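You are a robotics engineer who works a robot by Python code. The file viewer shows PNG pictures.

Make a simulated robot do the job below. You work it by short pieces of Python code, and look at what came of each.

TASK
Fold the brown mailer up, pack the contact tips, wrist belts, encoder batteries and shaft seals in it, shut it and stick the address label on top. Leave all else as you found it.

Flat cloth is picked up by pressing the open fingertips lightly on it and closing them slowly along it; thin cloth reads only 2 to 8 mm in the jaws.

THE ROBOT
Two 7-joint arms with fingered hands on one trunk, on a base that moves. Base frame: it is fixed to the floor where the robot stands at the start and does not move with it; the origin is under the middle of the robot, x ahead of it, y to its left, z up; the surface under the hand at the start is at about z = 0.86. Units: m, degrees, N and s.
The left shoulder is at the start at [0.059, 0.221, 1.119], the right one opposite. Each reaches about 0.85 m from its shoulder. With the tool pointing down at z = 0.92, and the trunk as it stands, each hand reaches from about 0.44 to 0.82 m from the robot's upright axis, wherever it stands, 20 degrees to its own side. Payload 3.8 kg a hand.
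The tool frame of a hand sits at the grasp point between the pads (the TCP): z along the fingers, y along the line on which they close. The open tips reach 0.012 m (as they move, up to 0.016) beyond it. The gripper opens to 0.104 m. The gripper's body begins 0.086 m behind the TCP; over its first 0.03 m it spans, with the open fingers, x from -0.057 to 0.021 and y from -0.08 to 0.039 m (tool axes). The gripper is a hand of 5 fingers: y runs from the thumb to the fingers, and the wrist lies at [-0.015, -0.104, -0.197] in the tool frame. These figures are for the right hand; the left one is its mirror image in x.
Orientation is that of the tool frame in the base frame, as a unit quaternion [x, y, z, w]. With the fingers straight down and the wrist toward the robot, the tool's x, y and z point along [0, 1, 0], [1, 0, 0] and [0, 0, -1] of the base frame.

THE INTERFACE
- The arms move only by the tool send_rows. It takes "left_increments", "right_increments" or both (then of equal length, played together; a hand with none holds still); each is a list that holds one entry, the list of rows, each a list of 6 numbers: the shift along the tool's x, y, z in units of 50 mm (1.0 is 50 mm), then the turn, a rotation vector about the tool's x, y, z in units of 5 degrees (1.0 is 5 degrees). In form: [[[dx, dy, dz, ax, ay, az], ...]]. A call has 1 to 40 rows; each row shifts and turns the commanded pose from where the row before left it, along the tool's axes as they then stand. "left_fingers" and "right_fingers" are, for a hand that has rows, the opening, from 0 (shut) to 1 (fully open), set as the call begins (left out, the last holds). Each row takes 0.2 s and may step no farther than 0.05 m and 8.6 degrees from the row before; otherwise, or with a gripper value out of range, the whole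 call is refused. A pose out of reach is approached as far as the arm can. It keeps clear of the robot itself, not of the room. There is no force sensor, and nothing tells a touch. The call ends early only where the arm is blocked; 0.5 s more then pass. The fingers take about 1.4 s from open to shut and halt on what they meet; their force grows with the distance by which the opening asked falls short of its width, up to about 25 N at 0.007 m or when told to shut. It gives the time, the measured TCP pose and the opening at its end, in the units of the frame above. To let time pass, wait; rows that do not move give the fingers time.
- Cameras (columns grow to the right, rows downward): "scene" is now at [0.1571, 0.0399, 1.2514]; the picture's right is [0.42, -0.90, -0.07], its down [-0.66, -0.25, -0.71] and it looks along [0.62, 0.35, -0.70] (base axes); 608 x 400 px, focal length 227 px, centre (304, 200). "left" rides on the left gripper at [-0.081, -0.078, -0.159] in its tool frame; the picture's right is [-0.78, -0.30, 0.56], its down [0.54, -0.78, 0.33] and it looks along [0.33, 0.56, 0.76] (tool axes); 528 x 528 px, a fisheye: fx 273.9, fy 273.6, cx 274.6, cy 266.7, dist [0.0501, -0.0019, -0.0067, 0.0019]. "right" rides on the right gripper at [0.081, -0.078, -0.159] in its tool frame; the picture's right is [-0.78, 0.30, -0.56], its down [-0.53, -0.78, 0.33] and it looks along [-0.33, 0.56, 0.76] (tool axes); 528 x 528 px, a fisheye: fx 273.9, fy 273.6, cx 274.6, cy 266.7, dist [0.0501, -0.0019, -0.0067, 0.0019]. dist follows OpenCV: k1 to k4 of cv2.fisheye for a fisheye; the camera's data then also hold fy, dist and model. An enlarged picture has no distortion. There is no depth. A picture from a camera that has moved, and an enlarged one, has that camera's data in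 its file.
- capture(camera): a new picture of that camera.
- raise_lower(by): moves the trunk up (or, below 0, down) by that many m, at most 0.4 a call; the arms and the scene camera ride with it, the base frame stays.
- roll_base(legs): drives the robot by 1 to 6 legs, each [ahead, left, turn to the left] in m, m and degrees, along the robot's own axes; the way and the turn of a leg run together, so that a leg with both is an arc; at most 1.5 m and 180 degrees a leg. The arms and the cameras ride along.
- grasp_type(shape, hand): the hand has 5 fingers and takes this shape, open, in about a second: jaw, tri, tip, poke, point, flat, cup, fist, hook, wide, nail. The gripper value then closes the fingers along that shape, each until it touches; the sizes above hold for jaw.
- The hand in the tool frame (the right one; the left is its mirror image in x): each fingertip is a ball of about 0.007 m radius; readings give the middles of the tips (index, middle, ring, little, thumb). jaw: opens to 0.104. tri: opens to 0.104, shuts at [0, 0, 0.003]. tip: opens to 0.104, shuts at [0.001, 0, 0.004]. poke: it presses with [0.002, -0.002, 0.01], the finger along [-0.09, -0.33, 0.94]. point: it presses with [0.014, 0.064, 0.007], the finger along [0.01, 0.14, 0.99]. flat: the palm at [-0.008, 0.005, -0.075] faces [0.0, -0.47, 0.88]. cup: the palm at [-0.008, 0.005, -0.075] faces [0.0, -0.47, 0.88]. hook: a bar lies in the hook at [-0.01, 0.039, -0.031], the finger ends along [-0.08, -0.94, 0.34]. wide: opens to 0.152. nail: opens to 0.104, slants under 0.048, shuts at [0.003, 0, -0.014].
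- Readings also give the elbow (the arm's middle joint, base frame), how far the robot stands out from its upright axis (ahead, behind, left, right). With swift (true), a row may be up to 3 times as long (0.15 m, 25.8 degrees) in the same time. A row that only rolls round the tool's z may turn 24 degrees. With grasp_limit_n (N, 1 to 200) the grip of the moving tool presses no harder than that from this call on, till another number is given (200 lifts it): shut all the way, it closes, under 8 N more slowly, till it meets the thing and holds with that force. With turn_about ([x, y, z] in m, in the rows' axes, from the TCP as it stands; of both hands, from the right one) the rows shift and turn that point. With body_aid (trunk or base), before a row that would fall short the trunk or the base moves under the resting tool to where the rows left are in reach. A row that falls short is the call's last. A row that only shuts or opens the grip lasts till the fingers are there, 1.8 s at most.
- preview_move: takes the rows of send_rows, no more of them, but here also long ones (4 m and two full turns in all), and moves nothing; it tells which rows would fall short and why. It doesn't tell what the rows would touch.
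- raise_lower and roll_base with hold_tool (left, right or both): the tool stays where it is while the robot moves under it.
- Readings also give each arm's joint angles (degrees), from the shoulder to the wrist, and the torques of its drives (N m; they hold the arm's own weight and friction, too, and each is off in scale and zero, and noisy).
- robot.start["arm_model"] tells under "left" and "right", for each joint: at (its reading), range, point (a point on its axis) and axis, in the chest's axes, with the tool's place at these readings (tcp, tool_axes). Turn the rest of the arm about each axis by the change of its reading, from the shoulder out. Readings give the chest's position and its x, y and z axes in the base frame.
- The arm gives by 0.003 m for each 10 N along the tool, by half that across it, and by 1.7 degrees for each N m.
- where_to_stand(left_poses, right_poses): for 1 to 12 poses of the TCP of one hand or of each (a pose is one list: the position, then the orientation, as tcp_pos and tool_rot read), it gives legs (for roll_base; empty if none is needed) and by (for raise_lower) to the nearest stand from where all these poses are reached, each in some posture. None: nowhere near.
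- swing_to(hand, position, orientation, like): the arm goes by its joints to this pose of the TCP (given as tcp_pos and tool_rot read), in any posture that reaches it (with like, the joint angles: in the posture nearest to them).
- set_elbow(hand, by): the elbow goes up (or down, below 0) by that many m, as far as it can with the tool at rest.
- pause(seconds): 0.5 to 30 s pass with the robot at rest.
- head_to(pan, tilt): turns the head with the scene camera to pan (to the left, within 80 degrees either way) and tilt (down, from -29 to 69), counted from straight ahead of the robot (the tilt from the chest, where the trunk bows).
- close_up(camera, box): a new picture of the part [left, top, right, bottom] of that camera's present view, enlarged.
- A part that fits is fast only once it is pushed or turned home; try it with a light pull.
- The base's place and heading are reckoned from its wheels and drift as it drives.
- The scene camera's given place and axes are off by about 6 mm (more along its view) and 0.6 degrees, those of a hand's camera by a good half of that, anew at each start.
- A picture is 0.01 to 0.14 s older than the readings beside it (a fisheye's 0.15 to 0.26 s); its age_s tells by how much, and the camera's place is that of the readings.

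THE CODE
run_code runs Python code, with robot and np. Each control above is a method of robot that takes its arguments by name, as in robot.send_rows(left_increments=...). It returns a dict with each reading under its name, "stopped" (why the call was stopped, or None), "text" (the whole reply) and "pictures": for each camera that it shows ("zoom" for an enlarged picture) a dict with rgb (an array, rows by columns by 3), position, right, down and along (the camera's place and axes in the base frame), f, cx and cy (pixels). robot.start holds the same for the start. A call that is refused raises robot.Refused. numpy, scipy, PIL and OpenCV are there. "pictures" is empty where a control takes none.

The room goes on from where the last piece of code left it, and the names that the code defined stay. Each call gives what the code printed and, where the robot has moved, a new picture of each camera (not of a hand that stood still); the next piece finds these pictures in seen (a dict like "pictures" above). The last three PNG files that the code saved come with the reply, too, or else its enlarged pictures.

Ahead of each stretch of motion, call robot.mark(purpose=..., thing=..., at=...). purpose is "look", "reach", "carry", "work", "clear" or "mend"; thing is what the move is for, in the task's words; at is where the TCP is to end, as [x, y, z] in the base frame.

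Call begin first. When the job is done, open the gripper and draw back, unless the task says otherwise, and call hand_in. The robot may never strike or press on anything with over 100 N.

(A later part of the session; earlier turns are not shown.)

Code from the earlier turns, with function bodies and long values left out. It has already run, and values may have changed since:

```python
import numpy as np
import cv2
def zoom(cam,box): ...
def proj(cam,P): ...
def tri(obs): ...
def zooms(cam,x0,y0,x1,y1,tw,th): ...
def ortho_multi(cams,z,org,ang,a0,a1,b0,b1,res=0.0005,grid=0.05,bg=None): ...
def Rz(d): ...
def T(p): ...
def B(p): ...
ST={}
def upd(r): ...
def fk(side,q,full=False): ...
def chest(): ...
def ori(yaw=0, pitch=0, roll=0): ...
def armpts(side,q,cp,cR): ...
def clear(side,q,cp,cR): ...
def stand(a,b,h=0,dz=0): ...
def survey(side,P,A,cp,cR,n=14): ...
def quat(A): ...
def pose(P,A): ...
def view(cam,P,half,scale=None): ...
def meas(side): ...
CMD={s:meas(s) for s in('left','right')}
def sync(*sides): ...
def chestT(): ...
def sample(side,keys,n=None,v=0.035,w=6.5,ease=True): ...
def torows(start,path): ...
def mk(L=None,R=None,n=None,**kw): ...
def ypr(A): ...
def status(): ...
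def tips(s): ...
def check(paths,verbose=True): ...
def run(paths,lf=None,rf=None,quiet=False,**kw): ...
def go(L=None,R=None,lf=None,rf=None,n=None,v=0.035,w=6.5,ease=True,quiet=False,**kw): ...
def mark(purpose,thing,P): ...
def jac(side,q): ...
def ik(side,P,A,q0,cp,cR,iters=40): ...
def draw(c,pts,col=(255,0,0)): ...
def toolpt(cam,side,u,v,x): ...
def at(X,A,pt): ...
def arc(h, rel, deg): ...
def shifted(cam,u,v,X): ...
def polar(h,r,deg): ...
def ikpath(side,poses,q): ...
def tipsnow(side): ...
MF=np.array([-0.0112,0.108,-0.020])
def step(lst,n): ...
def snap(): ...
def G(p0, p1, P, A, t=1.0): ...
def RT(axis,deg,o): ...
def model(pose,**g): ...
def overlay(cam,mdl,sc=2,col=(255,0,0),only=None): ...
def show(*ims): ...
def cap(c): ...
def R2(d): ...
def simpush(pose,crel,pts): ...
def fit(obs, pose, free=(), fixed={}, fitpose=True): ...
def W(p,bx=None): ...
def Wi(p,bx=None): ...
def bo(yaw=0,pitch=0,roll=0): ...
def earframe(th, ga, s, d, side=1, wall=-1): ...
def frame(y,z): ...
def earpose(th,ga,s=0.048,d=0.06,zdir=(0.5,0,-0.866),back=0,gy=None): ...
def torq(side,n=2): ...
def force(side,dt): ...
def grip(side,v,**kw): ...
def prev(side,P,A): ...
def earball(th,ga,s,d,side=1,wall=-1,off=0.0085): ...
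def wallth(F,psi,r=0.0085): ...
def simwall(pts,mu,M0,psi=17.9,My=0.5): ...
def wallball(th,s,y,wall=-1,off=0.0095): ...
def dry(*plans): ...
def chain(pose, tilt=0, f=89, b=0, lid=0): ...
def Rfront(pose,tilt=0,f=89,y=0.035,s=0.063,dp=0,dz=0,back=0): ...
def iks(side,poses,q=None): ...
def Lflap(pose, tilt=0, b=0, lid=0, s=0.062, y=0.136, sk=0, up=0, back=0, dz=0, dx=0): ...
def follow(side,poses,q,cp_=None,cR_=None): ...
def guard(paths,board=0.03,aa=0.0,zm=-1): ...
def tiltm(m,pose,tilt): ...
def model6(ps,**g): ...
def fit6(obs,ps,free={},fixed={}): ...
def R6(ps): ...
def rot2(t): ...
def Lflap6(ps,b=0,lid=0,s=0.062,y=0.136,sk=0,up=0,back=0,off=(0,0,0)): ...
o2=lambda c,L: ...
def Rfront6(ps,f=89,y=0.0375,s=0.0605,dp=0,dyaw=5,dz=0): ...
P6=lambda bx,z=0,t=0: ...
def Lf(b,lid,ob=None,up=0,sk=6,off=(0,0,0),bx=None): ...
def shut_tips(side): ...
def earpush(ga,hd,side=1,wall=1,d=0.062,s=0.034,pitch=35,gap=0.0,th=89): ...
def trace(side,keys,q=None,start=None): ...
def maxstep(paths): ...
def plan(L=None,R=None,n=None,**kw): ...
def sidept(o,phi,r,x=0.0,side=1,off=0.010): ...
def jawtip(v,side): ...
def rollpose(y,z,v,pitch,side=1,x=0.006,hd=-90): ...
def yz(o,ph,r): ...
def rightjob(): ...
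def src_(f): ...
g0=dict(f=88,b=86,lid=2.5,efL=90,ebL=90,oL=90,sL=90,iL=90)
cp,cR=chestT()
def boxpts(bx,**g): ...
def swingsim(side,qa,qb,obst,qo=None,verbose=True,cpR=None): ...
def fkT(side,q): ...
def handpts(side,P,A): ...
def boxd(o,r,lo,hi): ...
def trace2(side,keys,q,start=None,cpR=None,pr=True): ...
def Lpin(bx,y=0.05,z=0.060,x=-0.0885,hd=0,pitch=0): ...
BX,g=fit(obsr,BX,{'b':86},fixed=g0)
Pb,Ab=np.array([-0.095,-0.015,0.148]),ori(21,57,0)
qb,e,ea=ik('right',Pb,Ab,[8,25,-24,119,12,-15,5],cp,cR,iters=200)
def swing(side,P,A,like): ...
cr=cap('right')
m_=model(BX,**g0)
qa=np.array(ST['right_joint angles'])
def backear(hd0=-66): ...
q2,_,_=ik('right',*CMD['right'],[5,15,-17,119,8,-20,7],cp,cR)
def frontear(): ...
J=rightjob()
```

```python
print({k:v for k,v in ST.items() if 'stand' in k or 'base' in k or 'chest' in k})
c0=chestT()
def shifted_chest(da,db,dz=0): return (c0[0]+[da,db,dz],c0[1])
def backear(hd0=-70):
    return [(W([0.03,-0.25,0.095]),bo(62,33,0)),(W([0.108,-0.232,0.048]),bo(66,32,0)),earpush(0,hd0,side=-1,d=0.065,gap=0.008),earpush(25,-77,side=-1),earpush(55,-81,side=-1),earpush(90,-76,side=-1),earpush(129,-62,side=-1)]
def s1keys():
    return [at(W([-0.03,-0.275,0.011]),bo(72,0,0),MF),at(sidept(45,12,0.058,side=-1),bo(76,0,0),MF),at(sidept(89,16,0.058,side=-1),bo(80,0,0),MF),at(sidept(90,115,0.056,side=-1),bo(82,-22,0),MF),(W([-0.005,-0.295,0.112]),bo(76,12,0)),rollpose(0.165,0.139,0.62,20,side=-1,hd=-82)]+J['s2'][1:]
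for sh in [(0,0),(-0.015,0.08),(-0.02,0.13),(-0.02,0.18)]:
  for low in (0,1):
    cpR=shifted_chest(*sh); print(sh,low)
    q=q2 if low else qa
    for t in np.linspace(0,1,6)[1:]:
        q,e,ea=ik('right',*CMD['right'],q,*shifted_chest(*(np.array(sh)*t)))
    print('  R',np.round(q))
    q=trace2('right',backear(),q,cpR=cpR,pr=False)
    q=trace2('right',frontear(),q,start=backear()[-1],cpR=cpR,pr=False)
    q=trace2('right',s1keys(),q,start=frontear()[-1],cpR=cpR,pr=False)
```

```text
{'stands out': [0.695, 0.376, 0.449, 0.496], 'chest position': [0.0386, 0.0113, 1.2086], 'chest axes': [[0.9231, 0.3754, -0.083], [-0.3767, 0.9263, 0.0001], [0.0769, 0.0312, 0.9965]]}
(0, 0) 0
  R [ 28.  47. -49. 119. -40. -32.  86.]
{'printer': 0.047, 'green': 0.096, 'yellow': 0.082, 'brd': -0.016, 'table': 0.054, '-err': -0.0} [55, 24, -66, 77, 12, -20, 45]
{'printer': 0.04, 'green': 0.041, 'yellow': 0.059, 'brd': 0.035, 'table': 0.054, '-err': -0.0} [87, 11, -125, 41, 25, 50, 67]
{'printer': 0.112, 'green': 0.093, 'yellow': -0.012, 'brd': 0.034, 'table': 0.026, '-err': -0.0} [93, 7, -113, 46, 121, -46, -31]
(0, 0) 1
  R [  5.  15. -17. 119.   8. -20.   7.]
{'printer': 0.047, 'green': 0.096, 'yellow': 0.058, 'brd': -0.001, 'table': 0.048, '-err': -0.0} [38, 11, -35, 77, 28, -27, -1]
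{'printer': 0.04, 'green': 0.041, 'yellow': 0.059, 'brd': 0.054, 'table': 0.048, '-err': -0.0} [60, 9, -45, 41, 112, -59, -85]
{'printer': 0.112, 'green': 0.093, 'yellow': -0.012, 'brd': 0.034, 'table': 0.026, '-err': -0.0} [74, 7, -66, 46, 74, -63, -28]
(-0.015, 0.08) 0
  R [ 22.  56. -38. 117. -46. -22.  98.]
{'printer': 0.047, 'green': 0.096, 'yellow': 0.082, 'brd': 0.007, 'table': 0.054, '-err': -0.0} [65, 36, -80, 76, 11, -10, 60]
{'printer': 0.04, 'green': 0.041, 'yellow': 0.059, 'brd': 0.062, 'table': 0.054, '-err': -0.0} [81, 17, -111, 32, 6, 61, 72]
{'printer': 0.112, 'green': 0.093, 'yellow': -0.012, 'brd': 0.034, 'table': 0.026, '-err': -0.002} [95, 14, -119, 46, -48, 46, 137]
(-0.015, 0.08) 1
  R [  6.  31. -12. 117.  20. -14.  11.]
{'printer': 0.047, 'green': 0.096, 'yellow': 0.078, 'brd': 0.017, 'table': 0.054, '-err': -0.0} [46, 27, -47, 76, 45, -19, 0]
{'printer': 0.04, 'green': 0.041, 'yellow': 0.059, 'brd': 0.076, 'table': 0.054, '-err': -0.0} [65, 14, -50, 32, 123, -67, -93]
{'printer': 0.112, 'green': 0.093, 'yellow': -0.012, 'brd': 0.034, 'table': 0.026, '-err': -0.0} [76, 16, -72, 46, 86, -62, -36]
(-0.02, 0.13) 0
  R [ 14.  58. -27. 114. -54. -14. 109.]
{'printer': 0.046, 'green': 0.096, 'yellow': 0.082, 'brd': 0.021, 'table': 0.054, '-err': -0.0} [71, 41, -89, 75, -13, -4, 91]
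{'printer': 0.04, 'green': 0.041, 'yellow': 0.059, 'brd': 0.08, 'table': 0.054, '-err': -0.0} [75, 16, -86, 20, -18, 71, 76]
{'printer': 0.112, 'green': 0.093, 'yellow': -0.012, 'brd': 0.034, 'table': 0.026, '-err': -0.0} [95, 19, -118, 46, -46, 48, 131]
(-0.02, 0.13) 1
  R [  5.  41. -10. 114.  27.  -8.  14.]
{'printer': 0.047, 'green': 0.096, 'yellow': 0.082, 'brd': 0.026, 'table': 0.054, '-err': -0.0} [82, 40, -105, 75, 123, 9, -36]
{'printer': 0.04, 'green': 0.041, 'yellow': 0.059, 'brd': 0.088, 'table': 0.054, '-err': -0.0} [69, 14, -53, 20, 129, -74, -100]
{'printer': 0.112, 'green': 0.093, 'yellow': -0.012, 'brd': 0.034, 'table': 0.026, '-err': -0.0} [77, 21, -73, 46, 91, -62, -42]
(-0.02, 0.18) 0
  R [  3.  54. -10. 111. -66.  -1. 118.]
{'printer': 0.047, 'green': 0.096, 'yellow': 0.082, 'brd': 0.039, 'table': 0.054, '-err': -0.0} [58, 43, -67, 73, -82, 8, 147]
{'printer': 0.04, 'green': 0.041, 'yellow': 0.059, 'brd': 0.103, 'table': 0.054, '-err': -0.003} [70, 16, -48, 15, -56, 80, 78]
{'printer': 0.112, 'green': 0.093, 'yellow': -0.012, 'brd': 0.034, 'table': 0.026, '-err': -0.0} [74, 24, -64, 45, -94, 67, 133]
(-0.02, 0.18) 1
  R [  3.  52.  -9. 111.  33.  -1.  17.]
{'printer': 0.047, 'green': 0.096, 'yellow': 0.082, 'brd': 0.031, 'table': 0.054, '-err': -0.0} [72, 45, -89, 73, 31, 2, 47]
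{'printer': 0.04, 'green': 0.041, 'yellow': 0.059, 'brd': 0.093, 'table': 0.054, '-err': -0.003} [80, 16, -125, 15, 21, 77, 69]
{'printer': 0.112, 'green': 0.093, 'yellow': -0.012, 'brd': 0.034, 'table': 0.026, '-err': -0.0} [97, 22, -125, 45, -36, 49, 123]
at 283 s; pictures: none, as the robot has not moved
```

```python
def setelb(side,q,P,A,dz,cpR=None):
    cp,cR=cpR or chestT(); z0=armpts(side,q,cp,cR)[2][3][2]; q=np.array(q,float)
    for i in range(200):
        z=armpts(side,q,cp,cR)[2][3][2]
        if abs(z-(z0+dz))<0.002: break
        Jm=jac(side,q)[2]; nv=np.linalg.svd(Jm)[2][-1]
        z2=armpts(side,q+nv*1.0,cp,cR)[2][3][2]
        if abs(z2-z)<2e-5: break
        q=ik(side,P,A,q+nv*1.5*np.sign((z2-z)*(z0+dz-z)),cp,cR)[0]
    return q
hov=(W([0.055,-0.245,0.08]),bo(52,28,0))
q=trace2('right',[hov],qa)
for dz in (-0.06,-0.09,-0.11):
    q1=setelb('right',q,*hov,dz); print('elbow',dz,np.round(q1),np.round(armpts('right',q1,*chestT())[2][3],3))
    ks=[(W([0.108,-0.23,0.048]),bo(60,30,0)),earpush(0,-70,side=-1,d=0.066,gap=0.008,pitch=33),earpush(25,-76,side=-1),earpush(55,-81,side=-1),earpush(90,-76,side=-1),earpush(129,-62,side=-1)]
    q3=trace2('right',ks,q1,start=hov)
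```

```text
[ 0.055 -0.245  0.08 ] [61, 51, -72, 102, 20, -33, 55] elb [-0.44 -0.37  0.24] {'printer': 0.114, 'green': 0.115, 'yellow': 0.101, 'brd': 0.05, 'table': 0.101, '-err': -0.0}
elbow -0.06 [ 43.  44. -48. 102.  25. -38.  35.] [-0.459 -0.347  0.18 ]
[ 0.108 -0.23   0.048] [56, 43, -63, 81, 52, -18, 12] elb [-0.43 -0.34  0.21] {'printer': 0.147, 'green': 0.139, 'yellow': 0.106, 'brd': 0.003, 'table': 0.067, '-err': -0.0}
[ 0.11  -0.194  0.039] [59, 35, -65, 67, 106, -17, -47] elb [-0.4  -0.31  0.21] {'printer': 0.169, 'green': 0.148, 'yellow': 0.098, 'brd': -0.002, 'table': 0.056, '-err': -0.0}
[ 0.077 -0.192  0.04 ] [54, 36, -59, 72, 112, -21, -57] elb [-0.41 -0.31  0.19] {'printer': 0.163, 'green': 0.132, 'yellow': 0.084, 'brd': 0.002, 'table': 0.054, '-err': -0.0}
[ 0.046 -0.179  0.04 ] [53, 35, -59, 74, 112, -23, -59] elb [-0.42 -0.31  0.19] {'printer': 0.148, 'green': 0.117, 'yellow': 0.082, 'brd': 0.008, 'table': 0.055, '-err': -0.0}
[ 0.023 -0.144  0.041] [65, 36, -80, 78, 94, -6, -27] elb [-0.39 -0.31  0.22] {'printer': 0.095, 'green': 0.096, 'yellow': 0.085, 'brd': 0.023, 'table': 0.055, '-err': -0.0}
[ 0.026 -0.101  0.04 ] [44, 17, -46, 77, 24, -24, 15] elb [-0.42 -0.23  0.14] {'printer': 0.047, 'green': 0.097, 'yellow': 0.069, 'brd': 0.054, 'table': 0.055, '-err': -0.0}
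elbow -0.09 [ 36.  38. -37. 102.  26. -41.  24.] [-0.47  -0.325  0.15 ]
[ 0.108 -0.23   0.048] [48, 38, -49, 81, 54, -24, 0] elb [-0.44 -0.32  0.18] {'printer': 0.147, 'green': 0.139, 'yellow': 0.1, 'brd': 0.009, 'table': 0.067, '-err': -0.0}
[ 0.11  -0.194  0.039] [53, 32, -53, 67, 95, -22, -44] elb [-0.41 -0.3   0.19] {'printer': 0.169, 'green': 0.148, 'yellow': 0.092, 'brd': 0.004, 'table': 0.056, '-err': -0.0}
[ 0.077 -0.192  0.04 ] [49, 33, -49, 72, 101, -25, -54] elb [-0.42 -0.3   0.17] {'printer': 0.163, 'green': 0.132, 'yellow': 0.081, 'brd': 0.007, 'table': 0.054, '-err': -0.0}
[ 0.046 -0.179  0.04 ] [48, 32, -49, 74, 102, -28, -56] elb [-0.42 -0.3   0.17] {'printer': 0.148, 'green': 0.117, 'yellow': 0.08, 'brd': 0.014, 'table': 0.055, '-err': -0.0}
[ 0.023 -0.144  0.041] [52, 32, -60, 78, 82, -16, -28] elb [-0.41 -0.29  0.18] {'printer': 0.095, 'green': 0.096, 'yellow': 0.08, 'brd': 0.029, 'table': 0.055, '-err': -0.0}
[ 0.026 -0.101  0.04 ] [41, 15, -42, 77, 26, -25, 8] elb [-0.42 -0.22  0.13] {'printer': 0.047, 'green': 0.097, 'yellow': 0.064, 'brd': 0.06, 'table': 0.055, '-err': -0.0}
elbow -0.11 [ 31.  33. -31. 102.  26. -44.  17.] [-0.477 -0.306  0.13 ]
[ 0.108 -0.23   0.048] [43, 34, -40, 81, 54, -28, -6] elb [-0.44 -0.31  0.16] {'printer': 0.147, 'green': 0.139, 'yellow': 0.096, 'brd': 0.014, 'table': 0.067, '-err': -0.0}
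[ 0.11  -0.194  0.039] [49, 29, -44, 67, 88, -26, -43] elb [-0.41 -0.28  0.17] {'printer': 0.169, 'green': 0.148, 'yellow': 0.086, 'brd': 0.01, 'table': 0.056, '-err': -0.0}
[ 0.077 -0.192  0.04 ] [45, 30, -42, 72, 94, -29, -53] elb [-0.43 -0.29  0.16] {'printer': 0.163, 'green': 0.132, 'yellow': 0.078, 'brd': 0.013, 'table': 0.054, '-err': -0.0}
[ 0.046 -0.179  0.04 ] [44, 29, -42, 74, 96, -31, -55] elb [-0.43 -0.29  0.16] {'printer': 0.148, 'green': 0.117, 'yellow': 0.076, 'brd': 0.019, 'table': 0.055, '-err': -0.0}
[ 0.023 -0.144  0.041] [46, 28, -50, 78, 77, -22, -32] elb [-0.42 -0.28  0.16] {'printer': 0.095, 'green': 0.096, 'yellow': 0.076, 'brd': 0.035, 'table': 0.055, '-err': -0.0}
[ 0.026 -0.101  0.04 ] [39, 12, -37, 77, 27, -27, 2] elb [-0.43 -0.2   0.12] {'printer': 0.047, 'green': 0.097, 'yellow': 0.06, 'brd': 0.069, 'table': 0.051, '-err': -0.0}
at 283 s; pictures: none, as the robot has not moved
```

```python
for dz in (-0.14,-0.16):
    q1=setelb('right',q,*hov,dz); print('elbow',dz,np.round(q1),np.round(armpts('right',q1,*chestT())[2][3],3))
    q3=trace2('right',ks,q1,start=hov,pr=False)
p=plan(R=[hov],n=6,board=0.035)
mark('reach','brown mailer right back ear',hov[0])
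r=run(p,rf=0.0)
r=upd(robot.set_elbow(hand='right',by=-0.15)); print(r['stopped']); status()
q3=trace2('right',ks,np.array(ST['right_joint angles']))
cr=cap('right'); sc=cap('scene'); show(overlay(cr,model(BX,**g0)),cv2.resize(sc['rgb'],None,fx=2,fy=2,interpolation=cv2.INTER_CUBIC))
```

```text
elbow -0.14 [ 26.  22. -20. 102.  26. -48.   4.] [-0.489 -0.262  0.1  ]
{'printer': 0.047, 'green': 0.093, 'yellow': 0.053, 'brd': 0.025, 'table': 0.042, '-err': -0.0} [35, 6, -28, 77, 29, -30, -10]
elbow -0.16 [ 23.  11. -10. 102.  24. -53.  -9.] [-0.497 -0.209  0.08 ]
{'printer': 0.047, 'green': 0.084, 'yellow': 0.049, 'brd': 0.041, 'table': 0.038, '-err': -0.0} [32, -2, -18, 77, 29, -33, -23]
rows 6 board 0.05 arm-arm 0.235 zmin 0.097 ikerr 0.0 every row is in reach
left jaw p [-0.0046  0.2537  0.0608] ypr [-43.7   0.1   0.1] err mm [-0.8 -3.   5.8] deg 0.3 gap 0.0 q [61.6, 35.3, -47.2, 68.2, 71.8, -64.4, -25.2] elb [-0.386  0.431  0.226]
right tri p [-0.0323 -0.0674  0.0816] ypr [20.9 28.2 -0.3] err mm [-1.   0.4  1.6] deg 0.3 gap 0.0 q [61.3, 51.0, -72.0, 102.0, 19.3, -33.1, 55.7] elb [-0.44  -0.368  0.239]
None
left jaw p [-0.0046  0.2536  0.0608] ypr [-43.7   0.1   0.1] err mm [-0.8 -3.1  5.8] deg 0.3 gap 0.0 q [61.6, 35.3, -47.2, 68.3, 71.8, -64.5, -25.1] elb [-0.386  0.431  0.226]
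right tri p [-0.0308 -0.0695  0.08  ] ypr [20.9 28.1 -0.2] err mm [ 0.5 -1.7 -0. ] deg 0.2 gap 0.0 q [24.5, 18.2, -16.4, 101.9, 25.1, -49.7, -0.8] elb [-0.491 -0.246  0.091]
[ 0.108 -0.23   0.048] [35, 22, -21, 81, 50, -38, -22] elb [-0.45 -0.26  0.12] {'printer': 0.147, 'green': 0.139, 'yellow': 0.074, 'brd': 0.032, 'table': 0.053, '-err': -0.0}
[ 0.11  -0.194  0.039] [42, 19, -24, 67, 73, -37, -47] elb [-0.42 -0.24  0.14] {'printer': 0.169, 'green': 0.148, 'yellow': 0.073, 'brd': 0.031, 'table': 0.056, '-err': -0.0}
[ 0.077 -0.192  0.04 ] [38, 19, -23, 71, 79, -40, -54] elb [-0.44 -0.25  0.13] {'printer': 0.163, 'green': 0.132, 'yellow': 0.064, 'brd': 0.033, 'table': 0.054, '-err': -0.0}
[ 0.046 -0.179  0.04 ] [37, 19, -24, 74, 81, -42, -55] elb [-0.44 -0.24  0.12] {'printer': 0.148, 'green': 0.117, 'yellow': 0.062, 'brd': 0.039, 'table': 0.055, '-err': -0.0}
[ 0.023 -0.144  0.041] [36, 16, -28, 78, 66, -35, -41] elb [-0.45 -0.23  0.12] {'printer': 0.095, 'green': 0.096, 'yellow': 0.058, 'brd': 0.056, 'table': 0.05, '-err': -0.0}
[ 0.026 -0.101  0.04 ] [34, 3, -25, 76, 30, -31, -15] elb [-0.45 -0.17  0.1 ] {'printer': 0.047, 'green': 0.09, 'yellow': 0.051, 'brd': 0.098, 'table': 0.04, '-err': -0.0}
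at 286 s; pictures: scene, right, v160.png, v161.png
```

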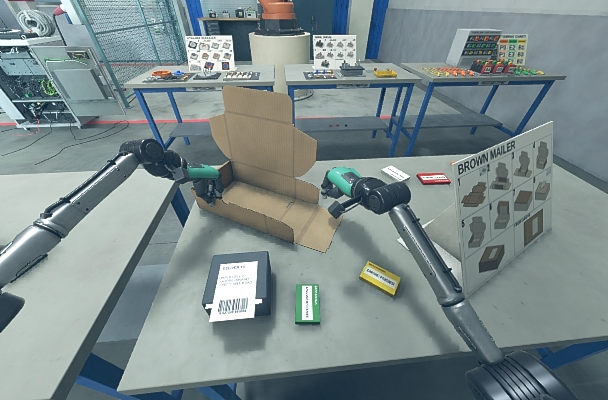

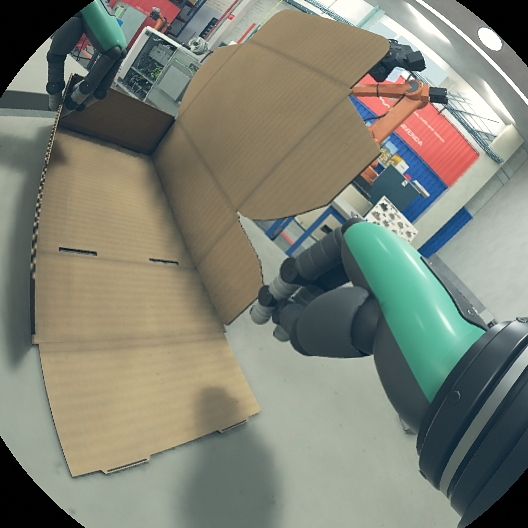

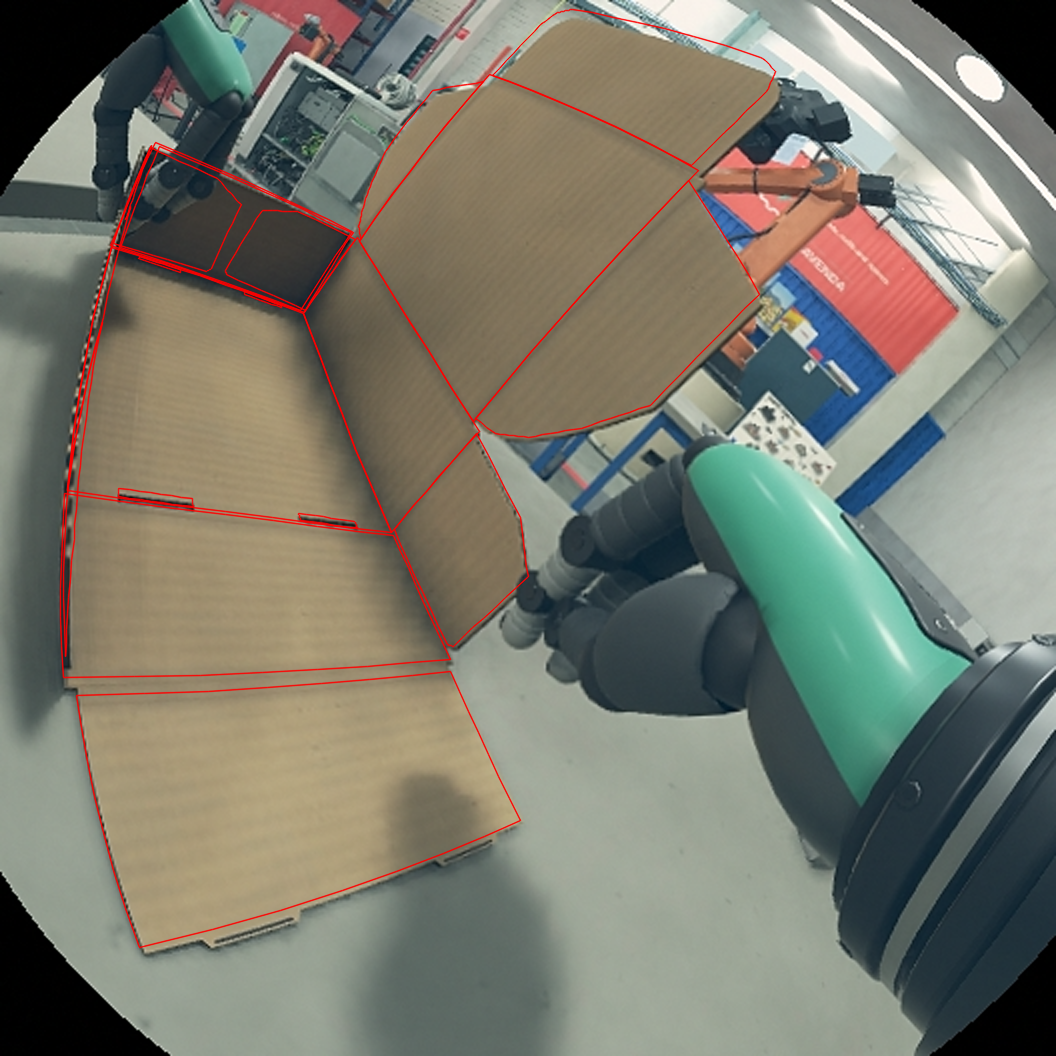

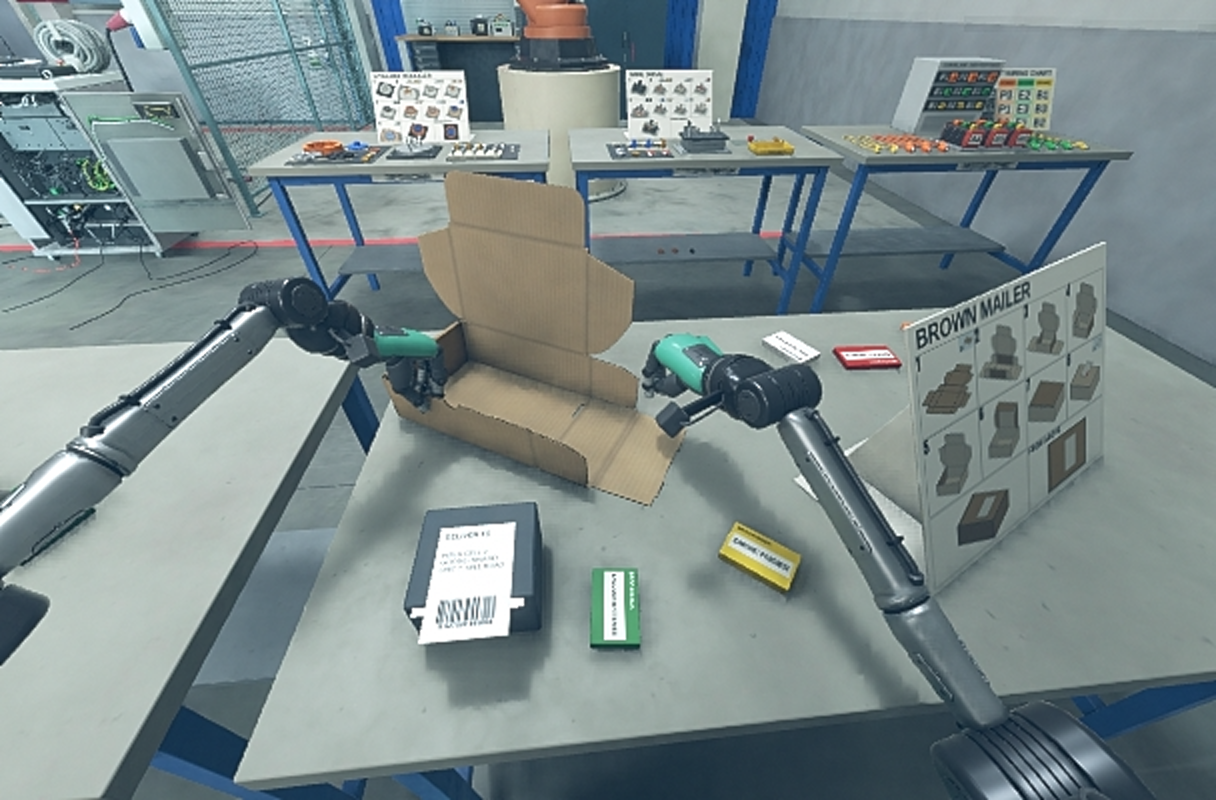

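```python
ks=[(W([0.108,-0.232,0.048]),bo(60,30,0)),earpush(0,-70,side=-1,d=0.064,gap=0.008,pitch=33,th=86.5)]
p=plan(R=ks,n=6,board=0.025)
mark('reach','brown mailer right back ear',ks[-1][0])
run(p,quiet=True)
ks=[earpush(25,-76,side=-1,th=87),earpush(55,-81,side=-1,th=88),earpush(90,-76,side=-1),earpush(131,-62,side=-1)]
p=plan(R=ks,n=12,board=0.025)
mark('work','brown mailer right back ear',ks[-1][0])
r=run(p)
cr=cap('right'); cl=cap('left'); m_=model(BX,**dict(g0,ebR=131)); show(overlay(cr,m_),overlay(cl,m_))
```

```text
rows 6 board 0.025 arm-arm 0.248 zmin 0.029 ikerr 0.0 every row is in reach
rows 12 board 0.034 arm-arm 0.144 zmin 0.033 ikerr 0.0 every row is in reach
left jaw p [-0.0049  0.2543  0.0606] ypr [-43.8  -0.    0.2] err mm [-1.1 -2.4  5.6] deg 0.2 gap 0.0 q [61.6, 35.2, -47.2, 68.1, 71.9, -64.4, -25.3] elb [-0.386  0.431  0.226]
right tri p [0.019  0.0728 0.0405] ypr [30.8 34.9 -0. ] err mm [-1.4  1.5  0. ] deg 0.1 gap 0.0 q [35.4, 5.9, -28.8, 76.4, 28.3, -29.4, -9.4] elb [-0.441 -0.176  0.106]
at 291 s; pictures: scene, right, v162.png, v163.png
```

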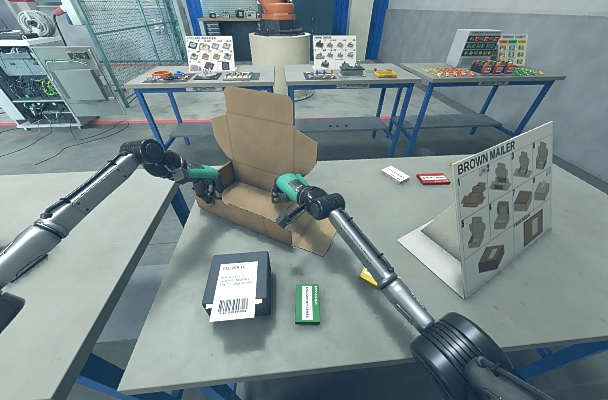

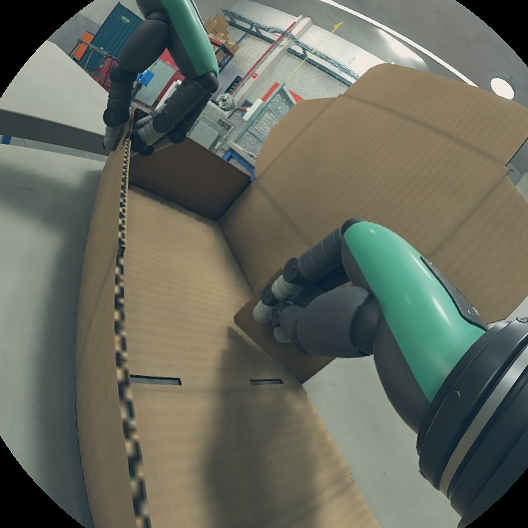

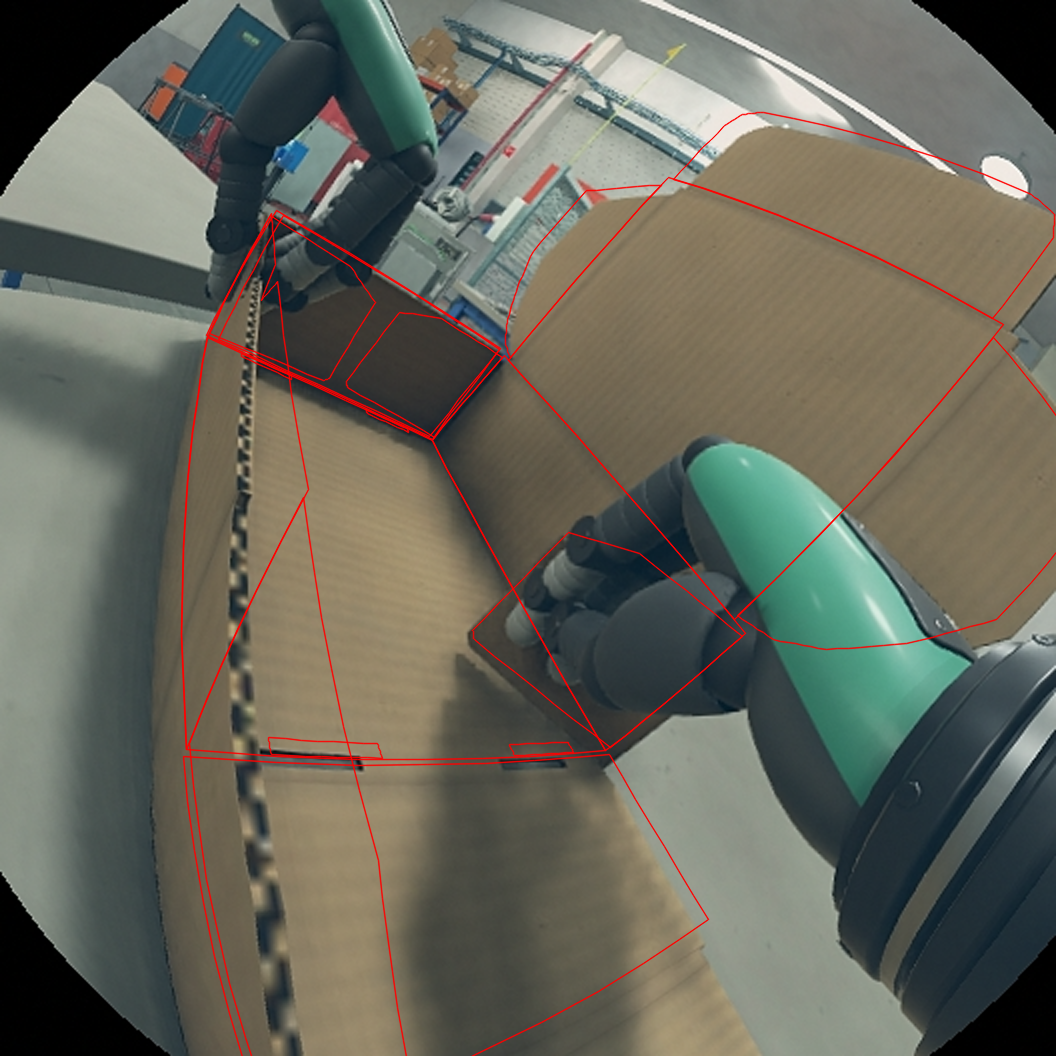

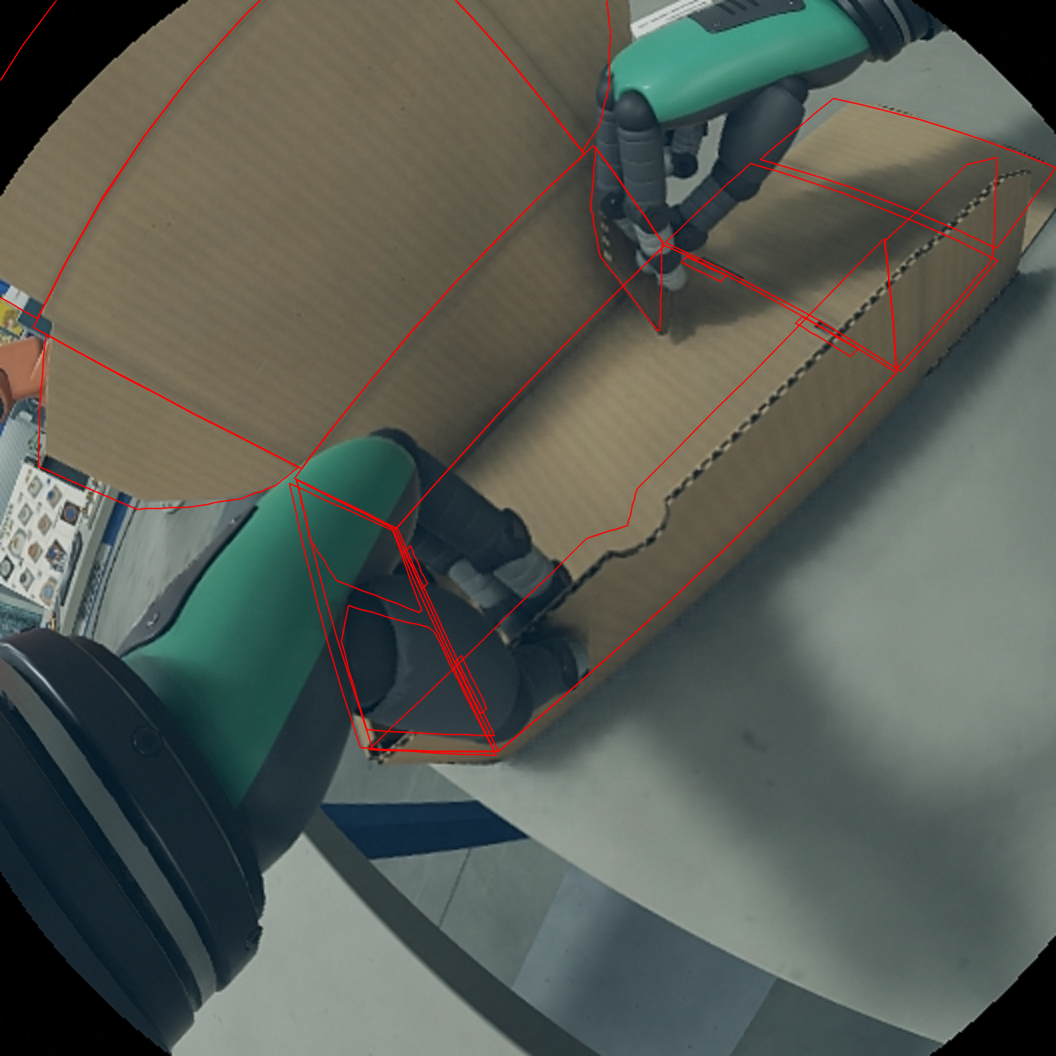

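```python
z=zoom('right',[110,340,330,420])
m_=model(BX,**g0)
for nme in['slotR0','slotR1']: print(nme,np.round(proj(z,B(m_[nme]))*2).tolist())
show(overlay(z,m_,only=['slotR0','slotR1','base']))
```

```text
slotR0 [[183.0, 457.0], [446.0, 447.0], [454.0, 480.0], [186.0, 497.0]]
slotR1 [[729.0, 436.0], [850.0, 431.0], [862.0, 454.0], [740.0, 462.0]]
at 291 s; pictures: v164.png
```

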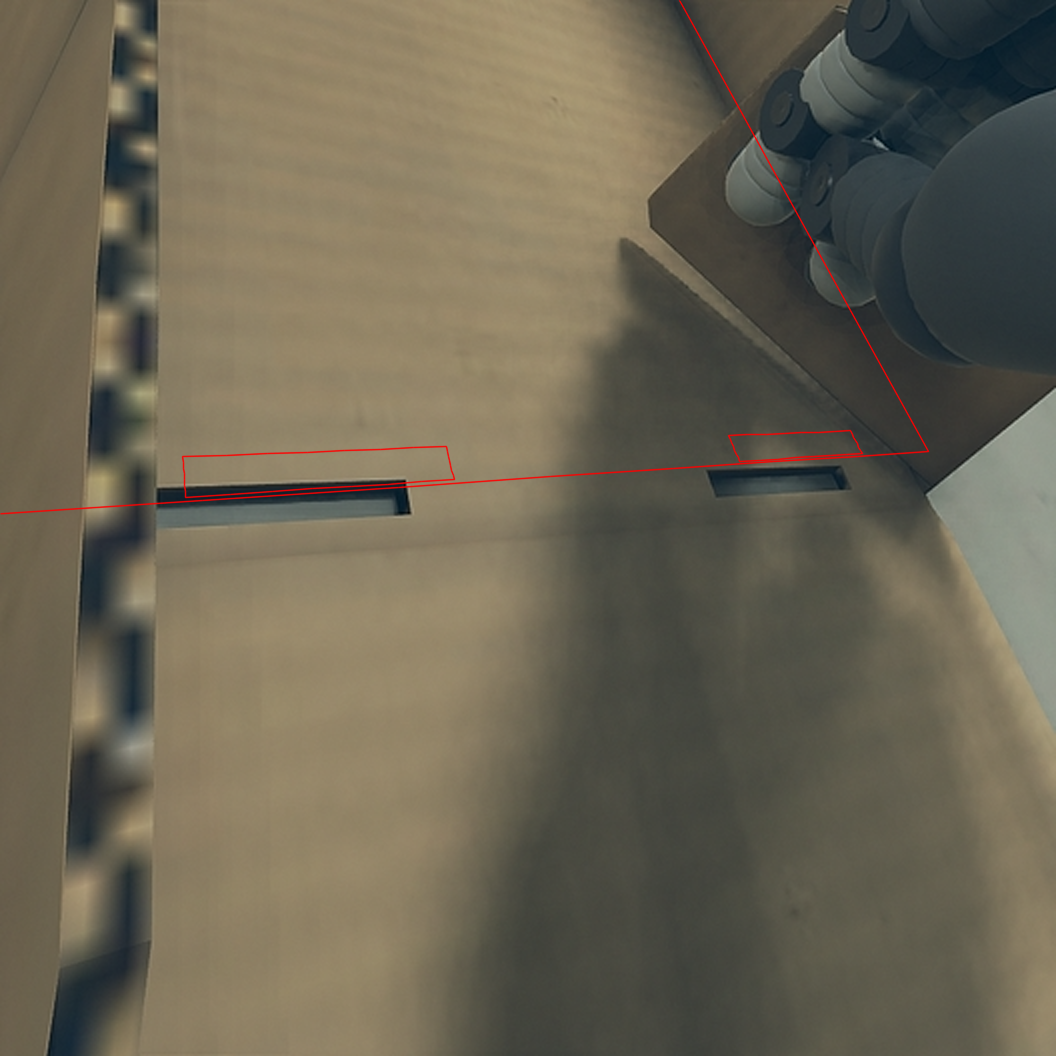

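```python
obs=o2(z,[('slotR0',1,405,480),('slotR0',2,411,514),('slotR1',0,707,471),('slotR1',1,841,466),('slotR1',2,851,489),('slotR1',3,717,497)])+o2(cr,[('base',2,432,441)])
BX,g=fit(obs,BX,{},fixed=g0)
print(Wi(meas('left')[0]))
ks=[(W([0.005,-0.15,0.048]),bo(65,35,0)),(W([-0.015,-0.195,0.055]),bo(68,35,0)),(W([-0.06,-0.238,0.058]),bo(70,35,0)),(W([-0.11,-0.228,0.043]),bo(70,35,0)),earpush(0,-70,side=-1,wall=-1,gap=0.008,th=86)]
trace2('right',ks,np.array(ST['right_joint angles']))
p=plan(R=ks,n=10,board=0.025)
mark('reach','brown mailer right front ear',ks[-1][0])
r=run(p)
cr=cap('right'); m_=model(BX,**dict(g0,ebR=88,f=86)); show(overlay(cr,m_))
```

```text
pose [  0.0407   0.1687 -32.16  ] {'f': 88.0, 'b': 86.0, 'lid': 2.5, 'efL': 90.0, 'ebL': 90.0, 'oL': 90.0, 'sL': 90.0, 'iL': 90.0} res mm [0.5 0.6 0.5 0.7 0.4 0.5 1.9]
[-0.0842  0.0482  0.0606]
[ 0.005 -0.15   0.048] [26, 15, -27, 93, 32, -34, -9] elb [-0.49 -0.22  0.09] {'printer': 0.045, 'green': 0.083, 'yellow': 0.053, 'brd': 0.124, 'table': 0.041, '-err': -0.0}
[-0.015 -0.195  0.055] [20, 23, -26, 103, 39, -35, -10] elb [-0.51 -0.26  0.09] {'printer': 0.068, 'green': 0.08, 'yellow': 0.058, 'brd': 0.105, 'table': 0.051, '-err': -0.0}
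[-0.06  -0.238  0.058] [10, 30, -23, 116, 40, -35, -9] elb [-0.56 -0.29  0.09] {'printer': 0.098, 'green': 0.076, 'yellow': 0.067, 'brd': 0.107, 'table': 0.069, '-err': -0.0}
[-0.11  -0.228  0.043] [3, 25, -25, 121, 29, -35, -7] elb [-0.59 -0.27  0.07] {'printer': 0.049, 'green': 0.031, 'yellow': 0.063, 'brd': 0.124, 'table': 0.058, '-err': -0.0}
[-0.115 -0.19   0.037] [7, 18, -28, 115, 24, -36, -7] elb [-0.58 -0.23  0.06] {'printer': 0.033, 'green': 0.033, 'yellow': 0.066, 'brd': 0.164, 'table': 0.052, '-err': -0.0}
rows 10 board 0.106 arm-arm 0.157 zmin -0.005 ikerr 0.0 every row is in reach
left jaw p [-0.0048  0.2542  0.0606] ypr [-43.8  -0.    0.2] err mm [-1.  -2.5  5.6] deg 0.2 gap 0.0 q [61.6, 35.3, -47.2, 68.2, 71.9, -64.5, -25.2] elb [-0.386  0.431  0.226]
right tri p [-0.1573  0.0687  0.0377] ypr [37.7 34.8  0. ] err mm [ 0.3 -0.8  0.2] deg 0.3 gap 0.0 q [9.4, 21.4, -31.2, 115.3, 21.9, -35.0, -0.3] elb [-0.566 -0.251  0.072]
at 294 s; pictures: scene, right, v165.png
```

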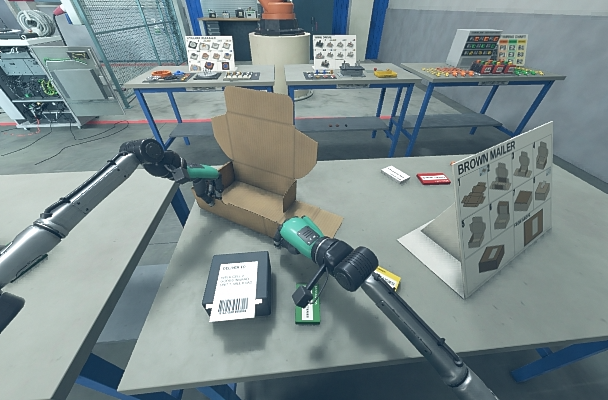

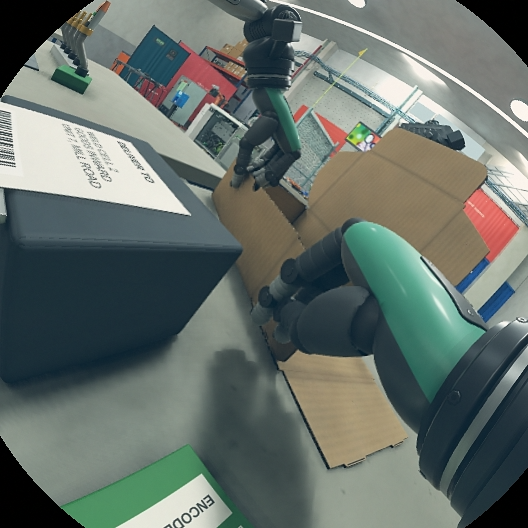

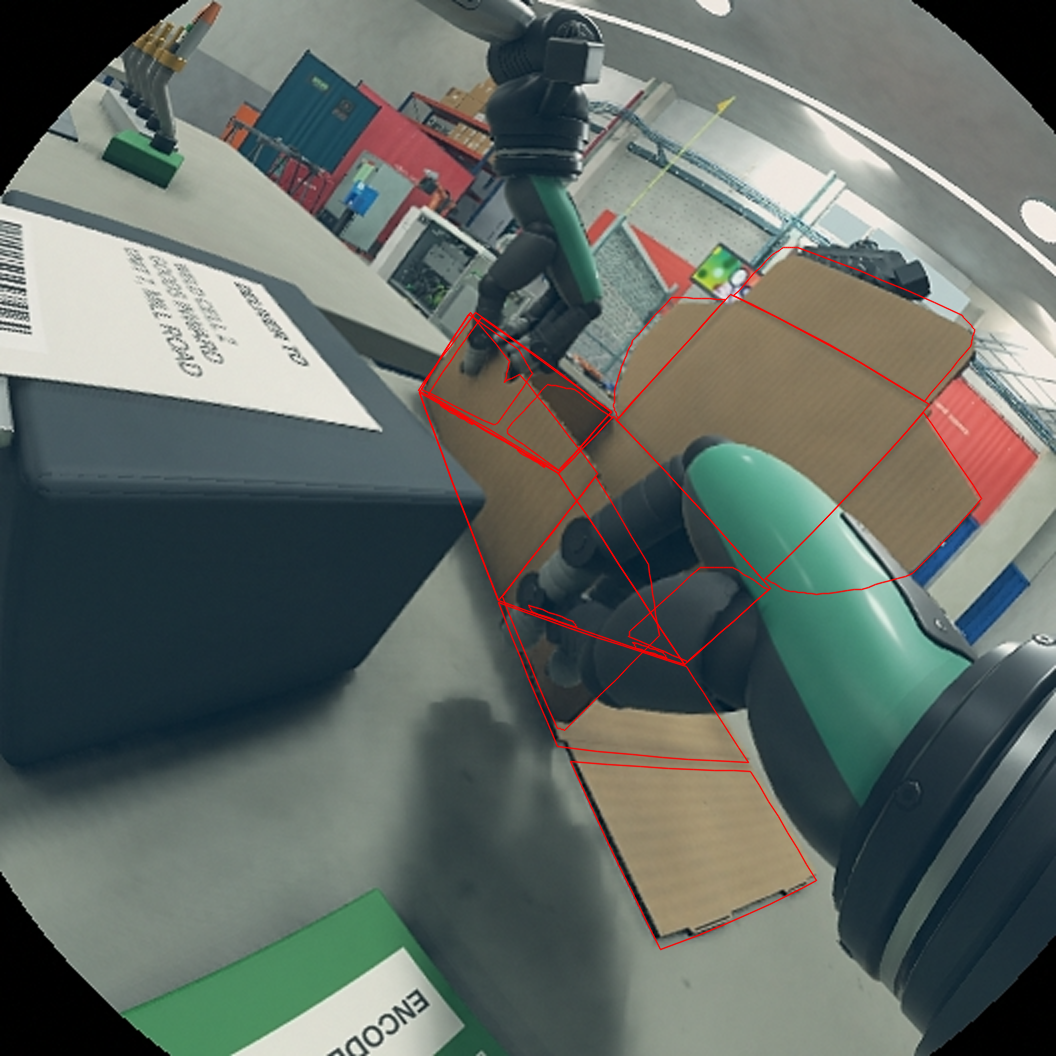

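```python
ks=[earpush(25,-75,side=-1,wall=-1,th=87),earpush(55,-84,side=-1,wall=-1,th=88),earpush(90,-95,side=-1,wall=-1),earpush(135,-109,side=-1,wall=-1)]
trace2('right',ks,np.array(ST['right_joint angles']))
p=plan(R=ks,n=13,board=0.025)
mark('work','brown mailer right front ear',ks[-1][0])
r=run(p)
cr=cap('right'); cl=cap('left'); m_=model(BX,**dict(g0,ebR=90,efR=135,f=87)); show(overlay(cr,m_),overlay(cl,m_))
```

```text
[-0.078 -0.192  0.04 ] [19, 30, -35, 109, 40, -30, -7] elb [-0.53 -0.29  0.1 ] {'printer': 0.041, 'green': 0.046, 'yellow': 0.062, 'brd': 0.121, 'table': 0.053, '-err': -0.0}
[-0.046 -0.178  0.041] [35, 36, -46, 96, 75, -25, -30] elb [-0.47 -0.32  0.14] {'printer': 0.075, 'green': 0.066, 'yellow': 0.059, 'brd': 0.071, 'table': 0.055, '-err': -0.0}
[-0.023 -0.143  0.041] [44, 26, -45, 77, 100, -38, -61] elb [-0.43 -0.27  0.15] {'printer': 0.105, 'green': 0.073, 'yellow': 0.066, 'brd': 0.058, 'table': 0.055, '-err': -0.0}
[-0.028 -0.097  0.04 ] [55, 11, -43, 50, 108, -56, -80] elb [-0.38 -0.2   0.18] {'printer': 0.112, 'green': 0.093, 'yellow': 0.075, 'brd': 0.062, 'table': 0.055, '-err': -0.0}
rows 13 board 0.057 arm-arm 0.143 zmin 0.011 ikerr 0.0 every row is in reach
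left jaw p [-0.0048  0.2542  0.0605] ypr [-43.8  -0.    0.2] err mm [-1.  -2.5  5.5] deg 0.2 gap 0.0 q [61.6, 35.2, -47.2, 68.1, 71.9, -64.4, -25.3] elb [-0.386  0.431  0.226]
right tri p [-0.0358  0.1021  0.0392] ypr [77.  34.8 -0.3] err mm [-1.1  0.  -1.2] deg 0.4 gap 0.0 q [54.5, 10.9, -41.4, 50.2, 105.8, -56.6, -79.8] elb [-0.376 -0.198  0.176]
at 297 s; pictures: scene, right, v166.png, v167.png
```

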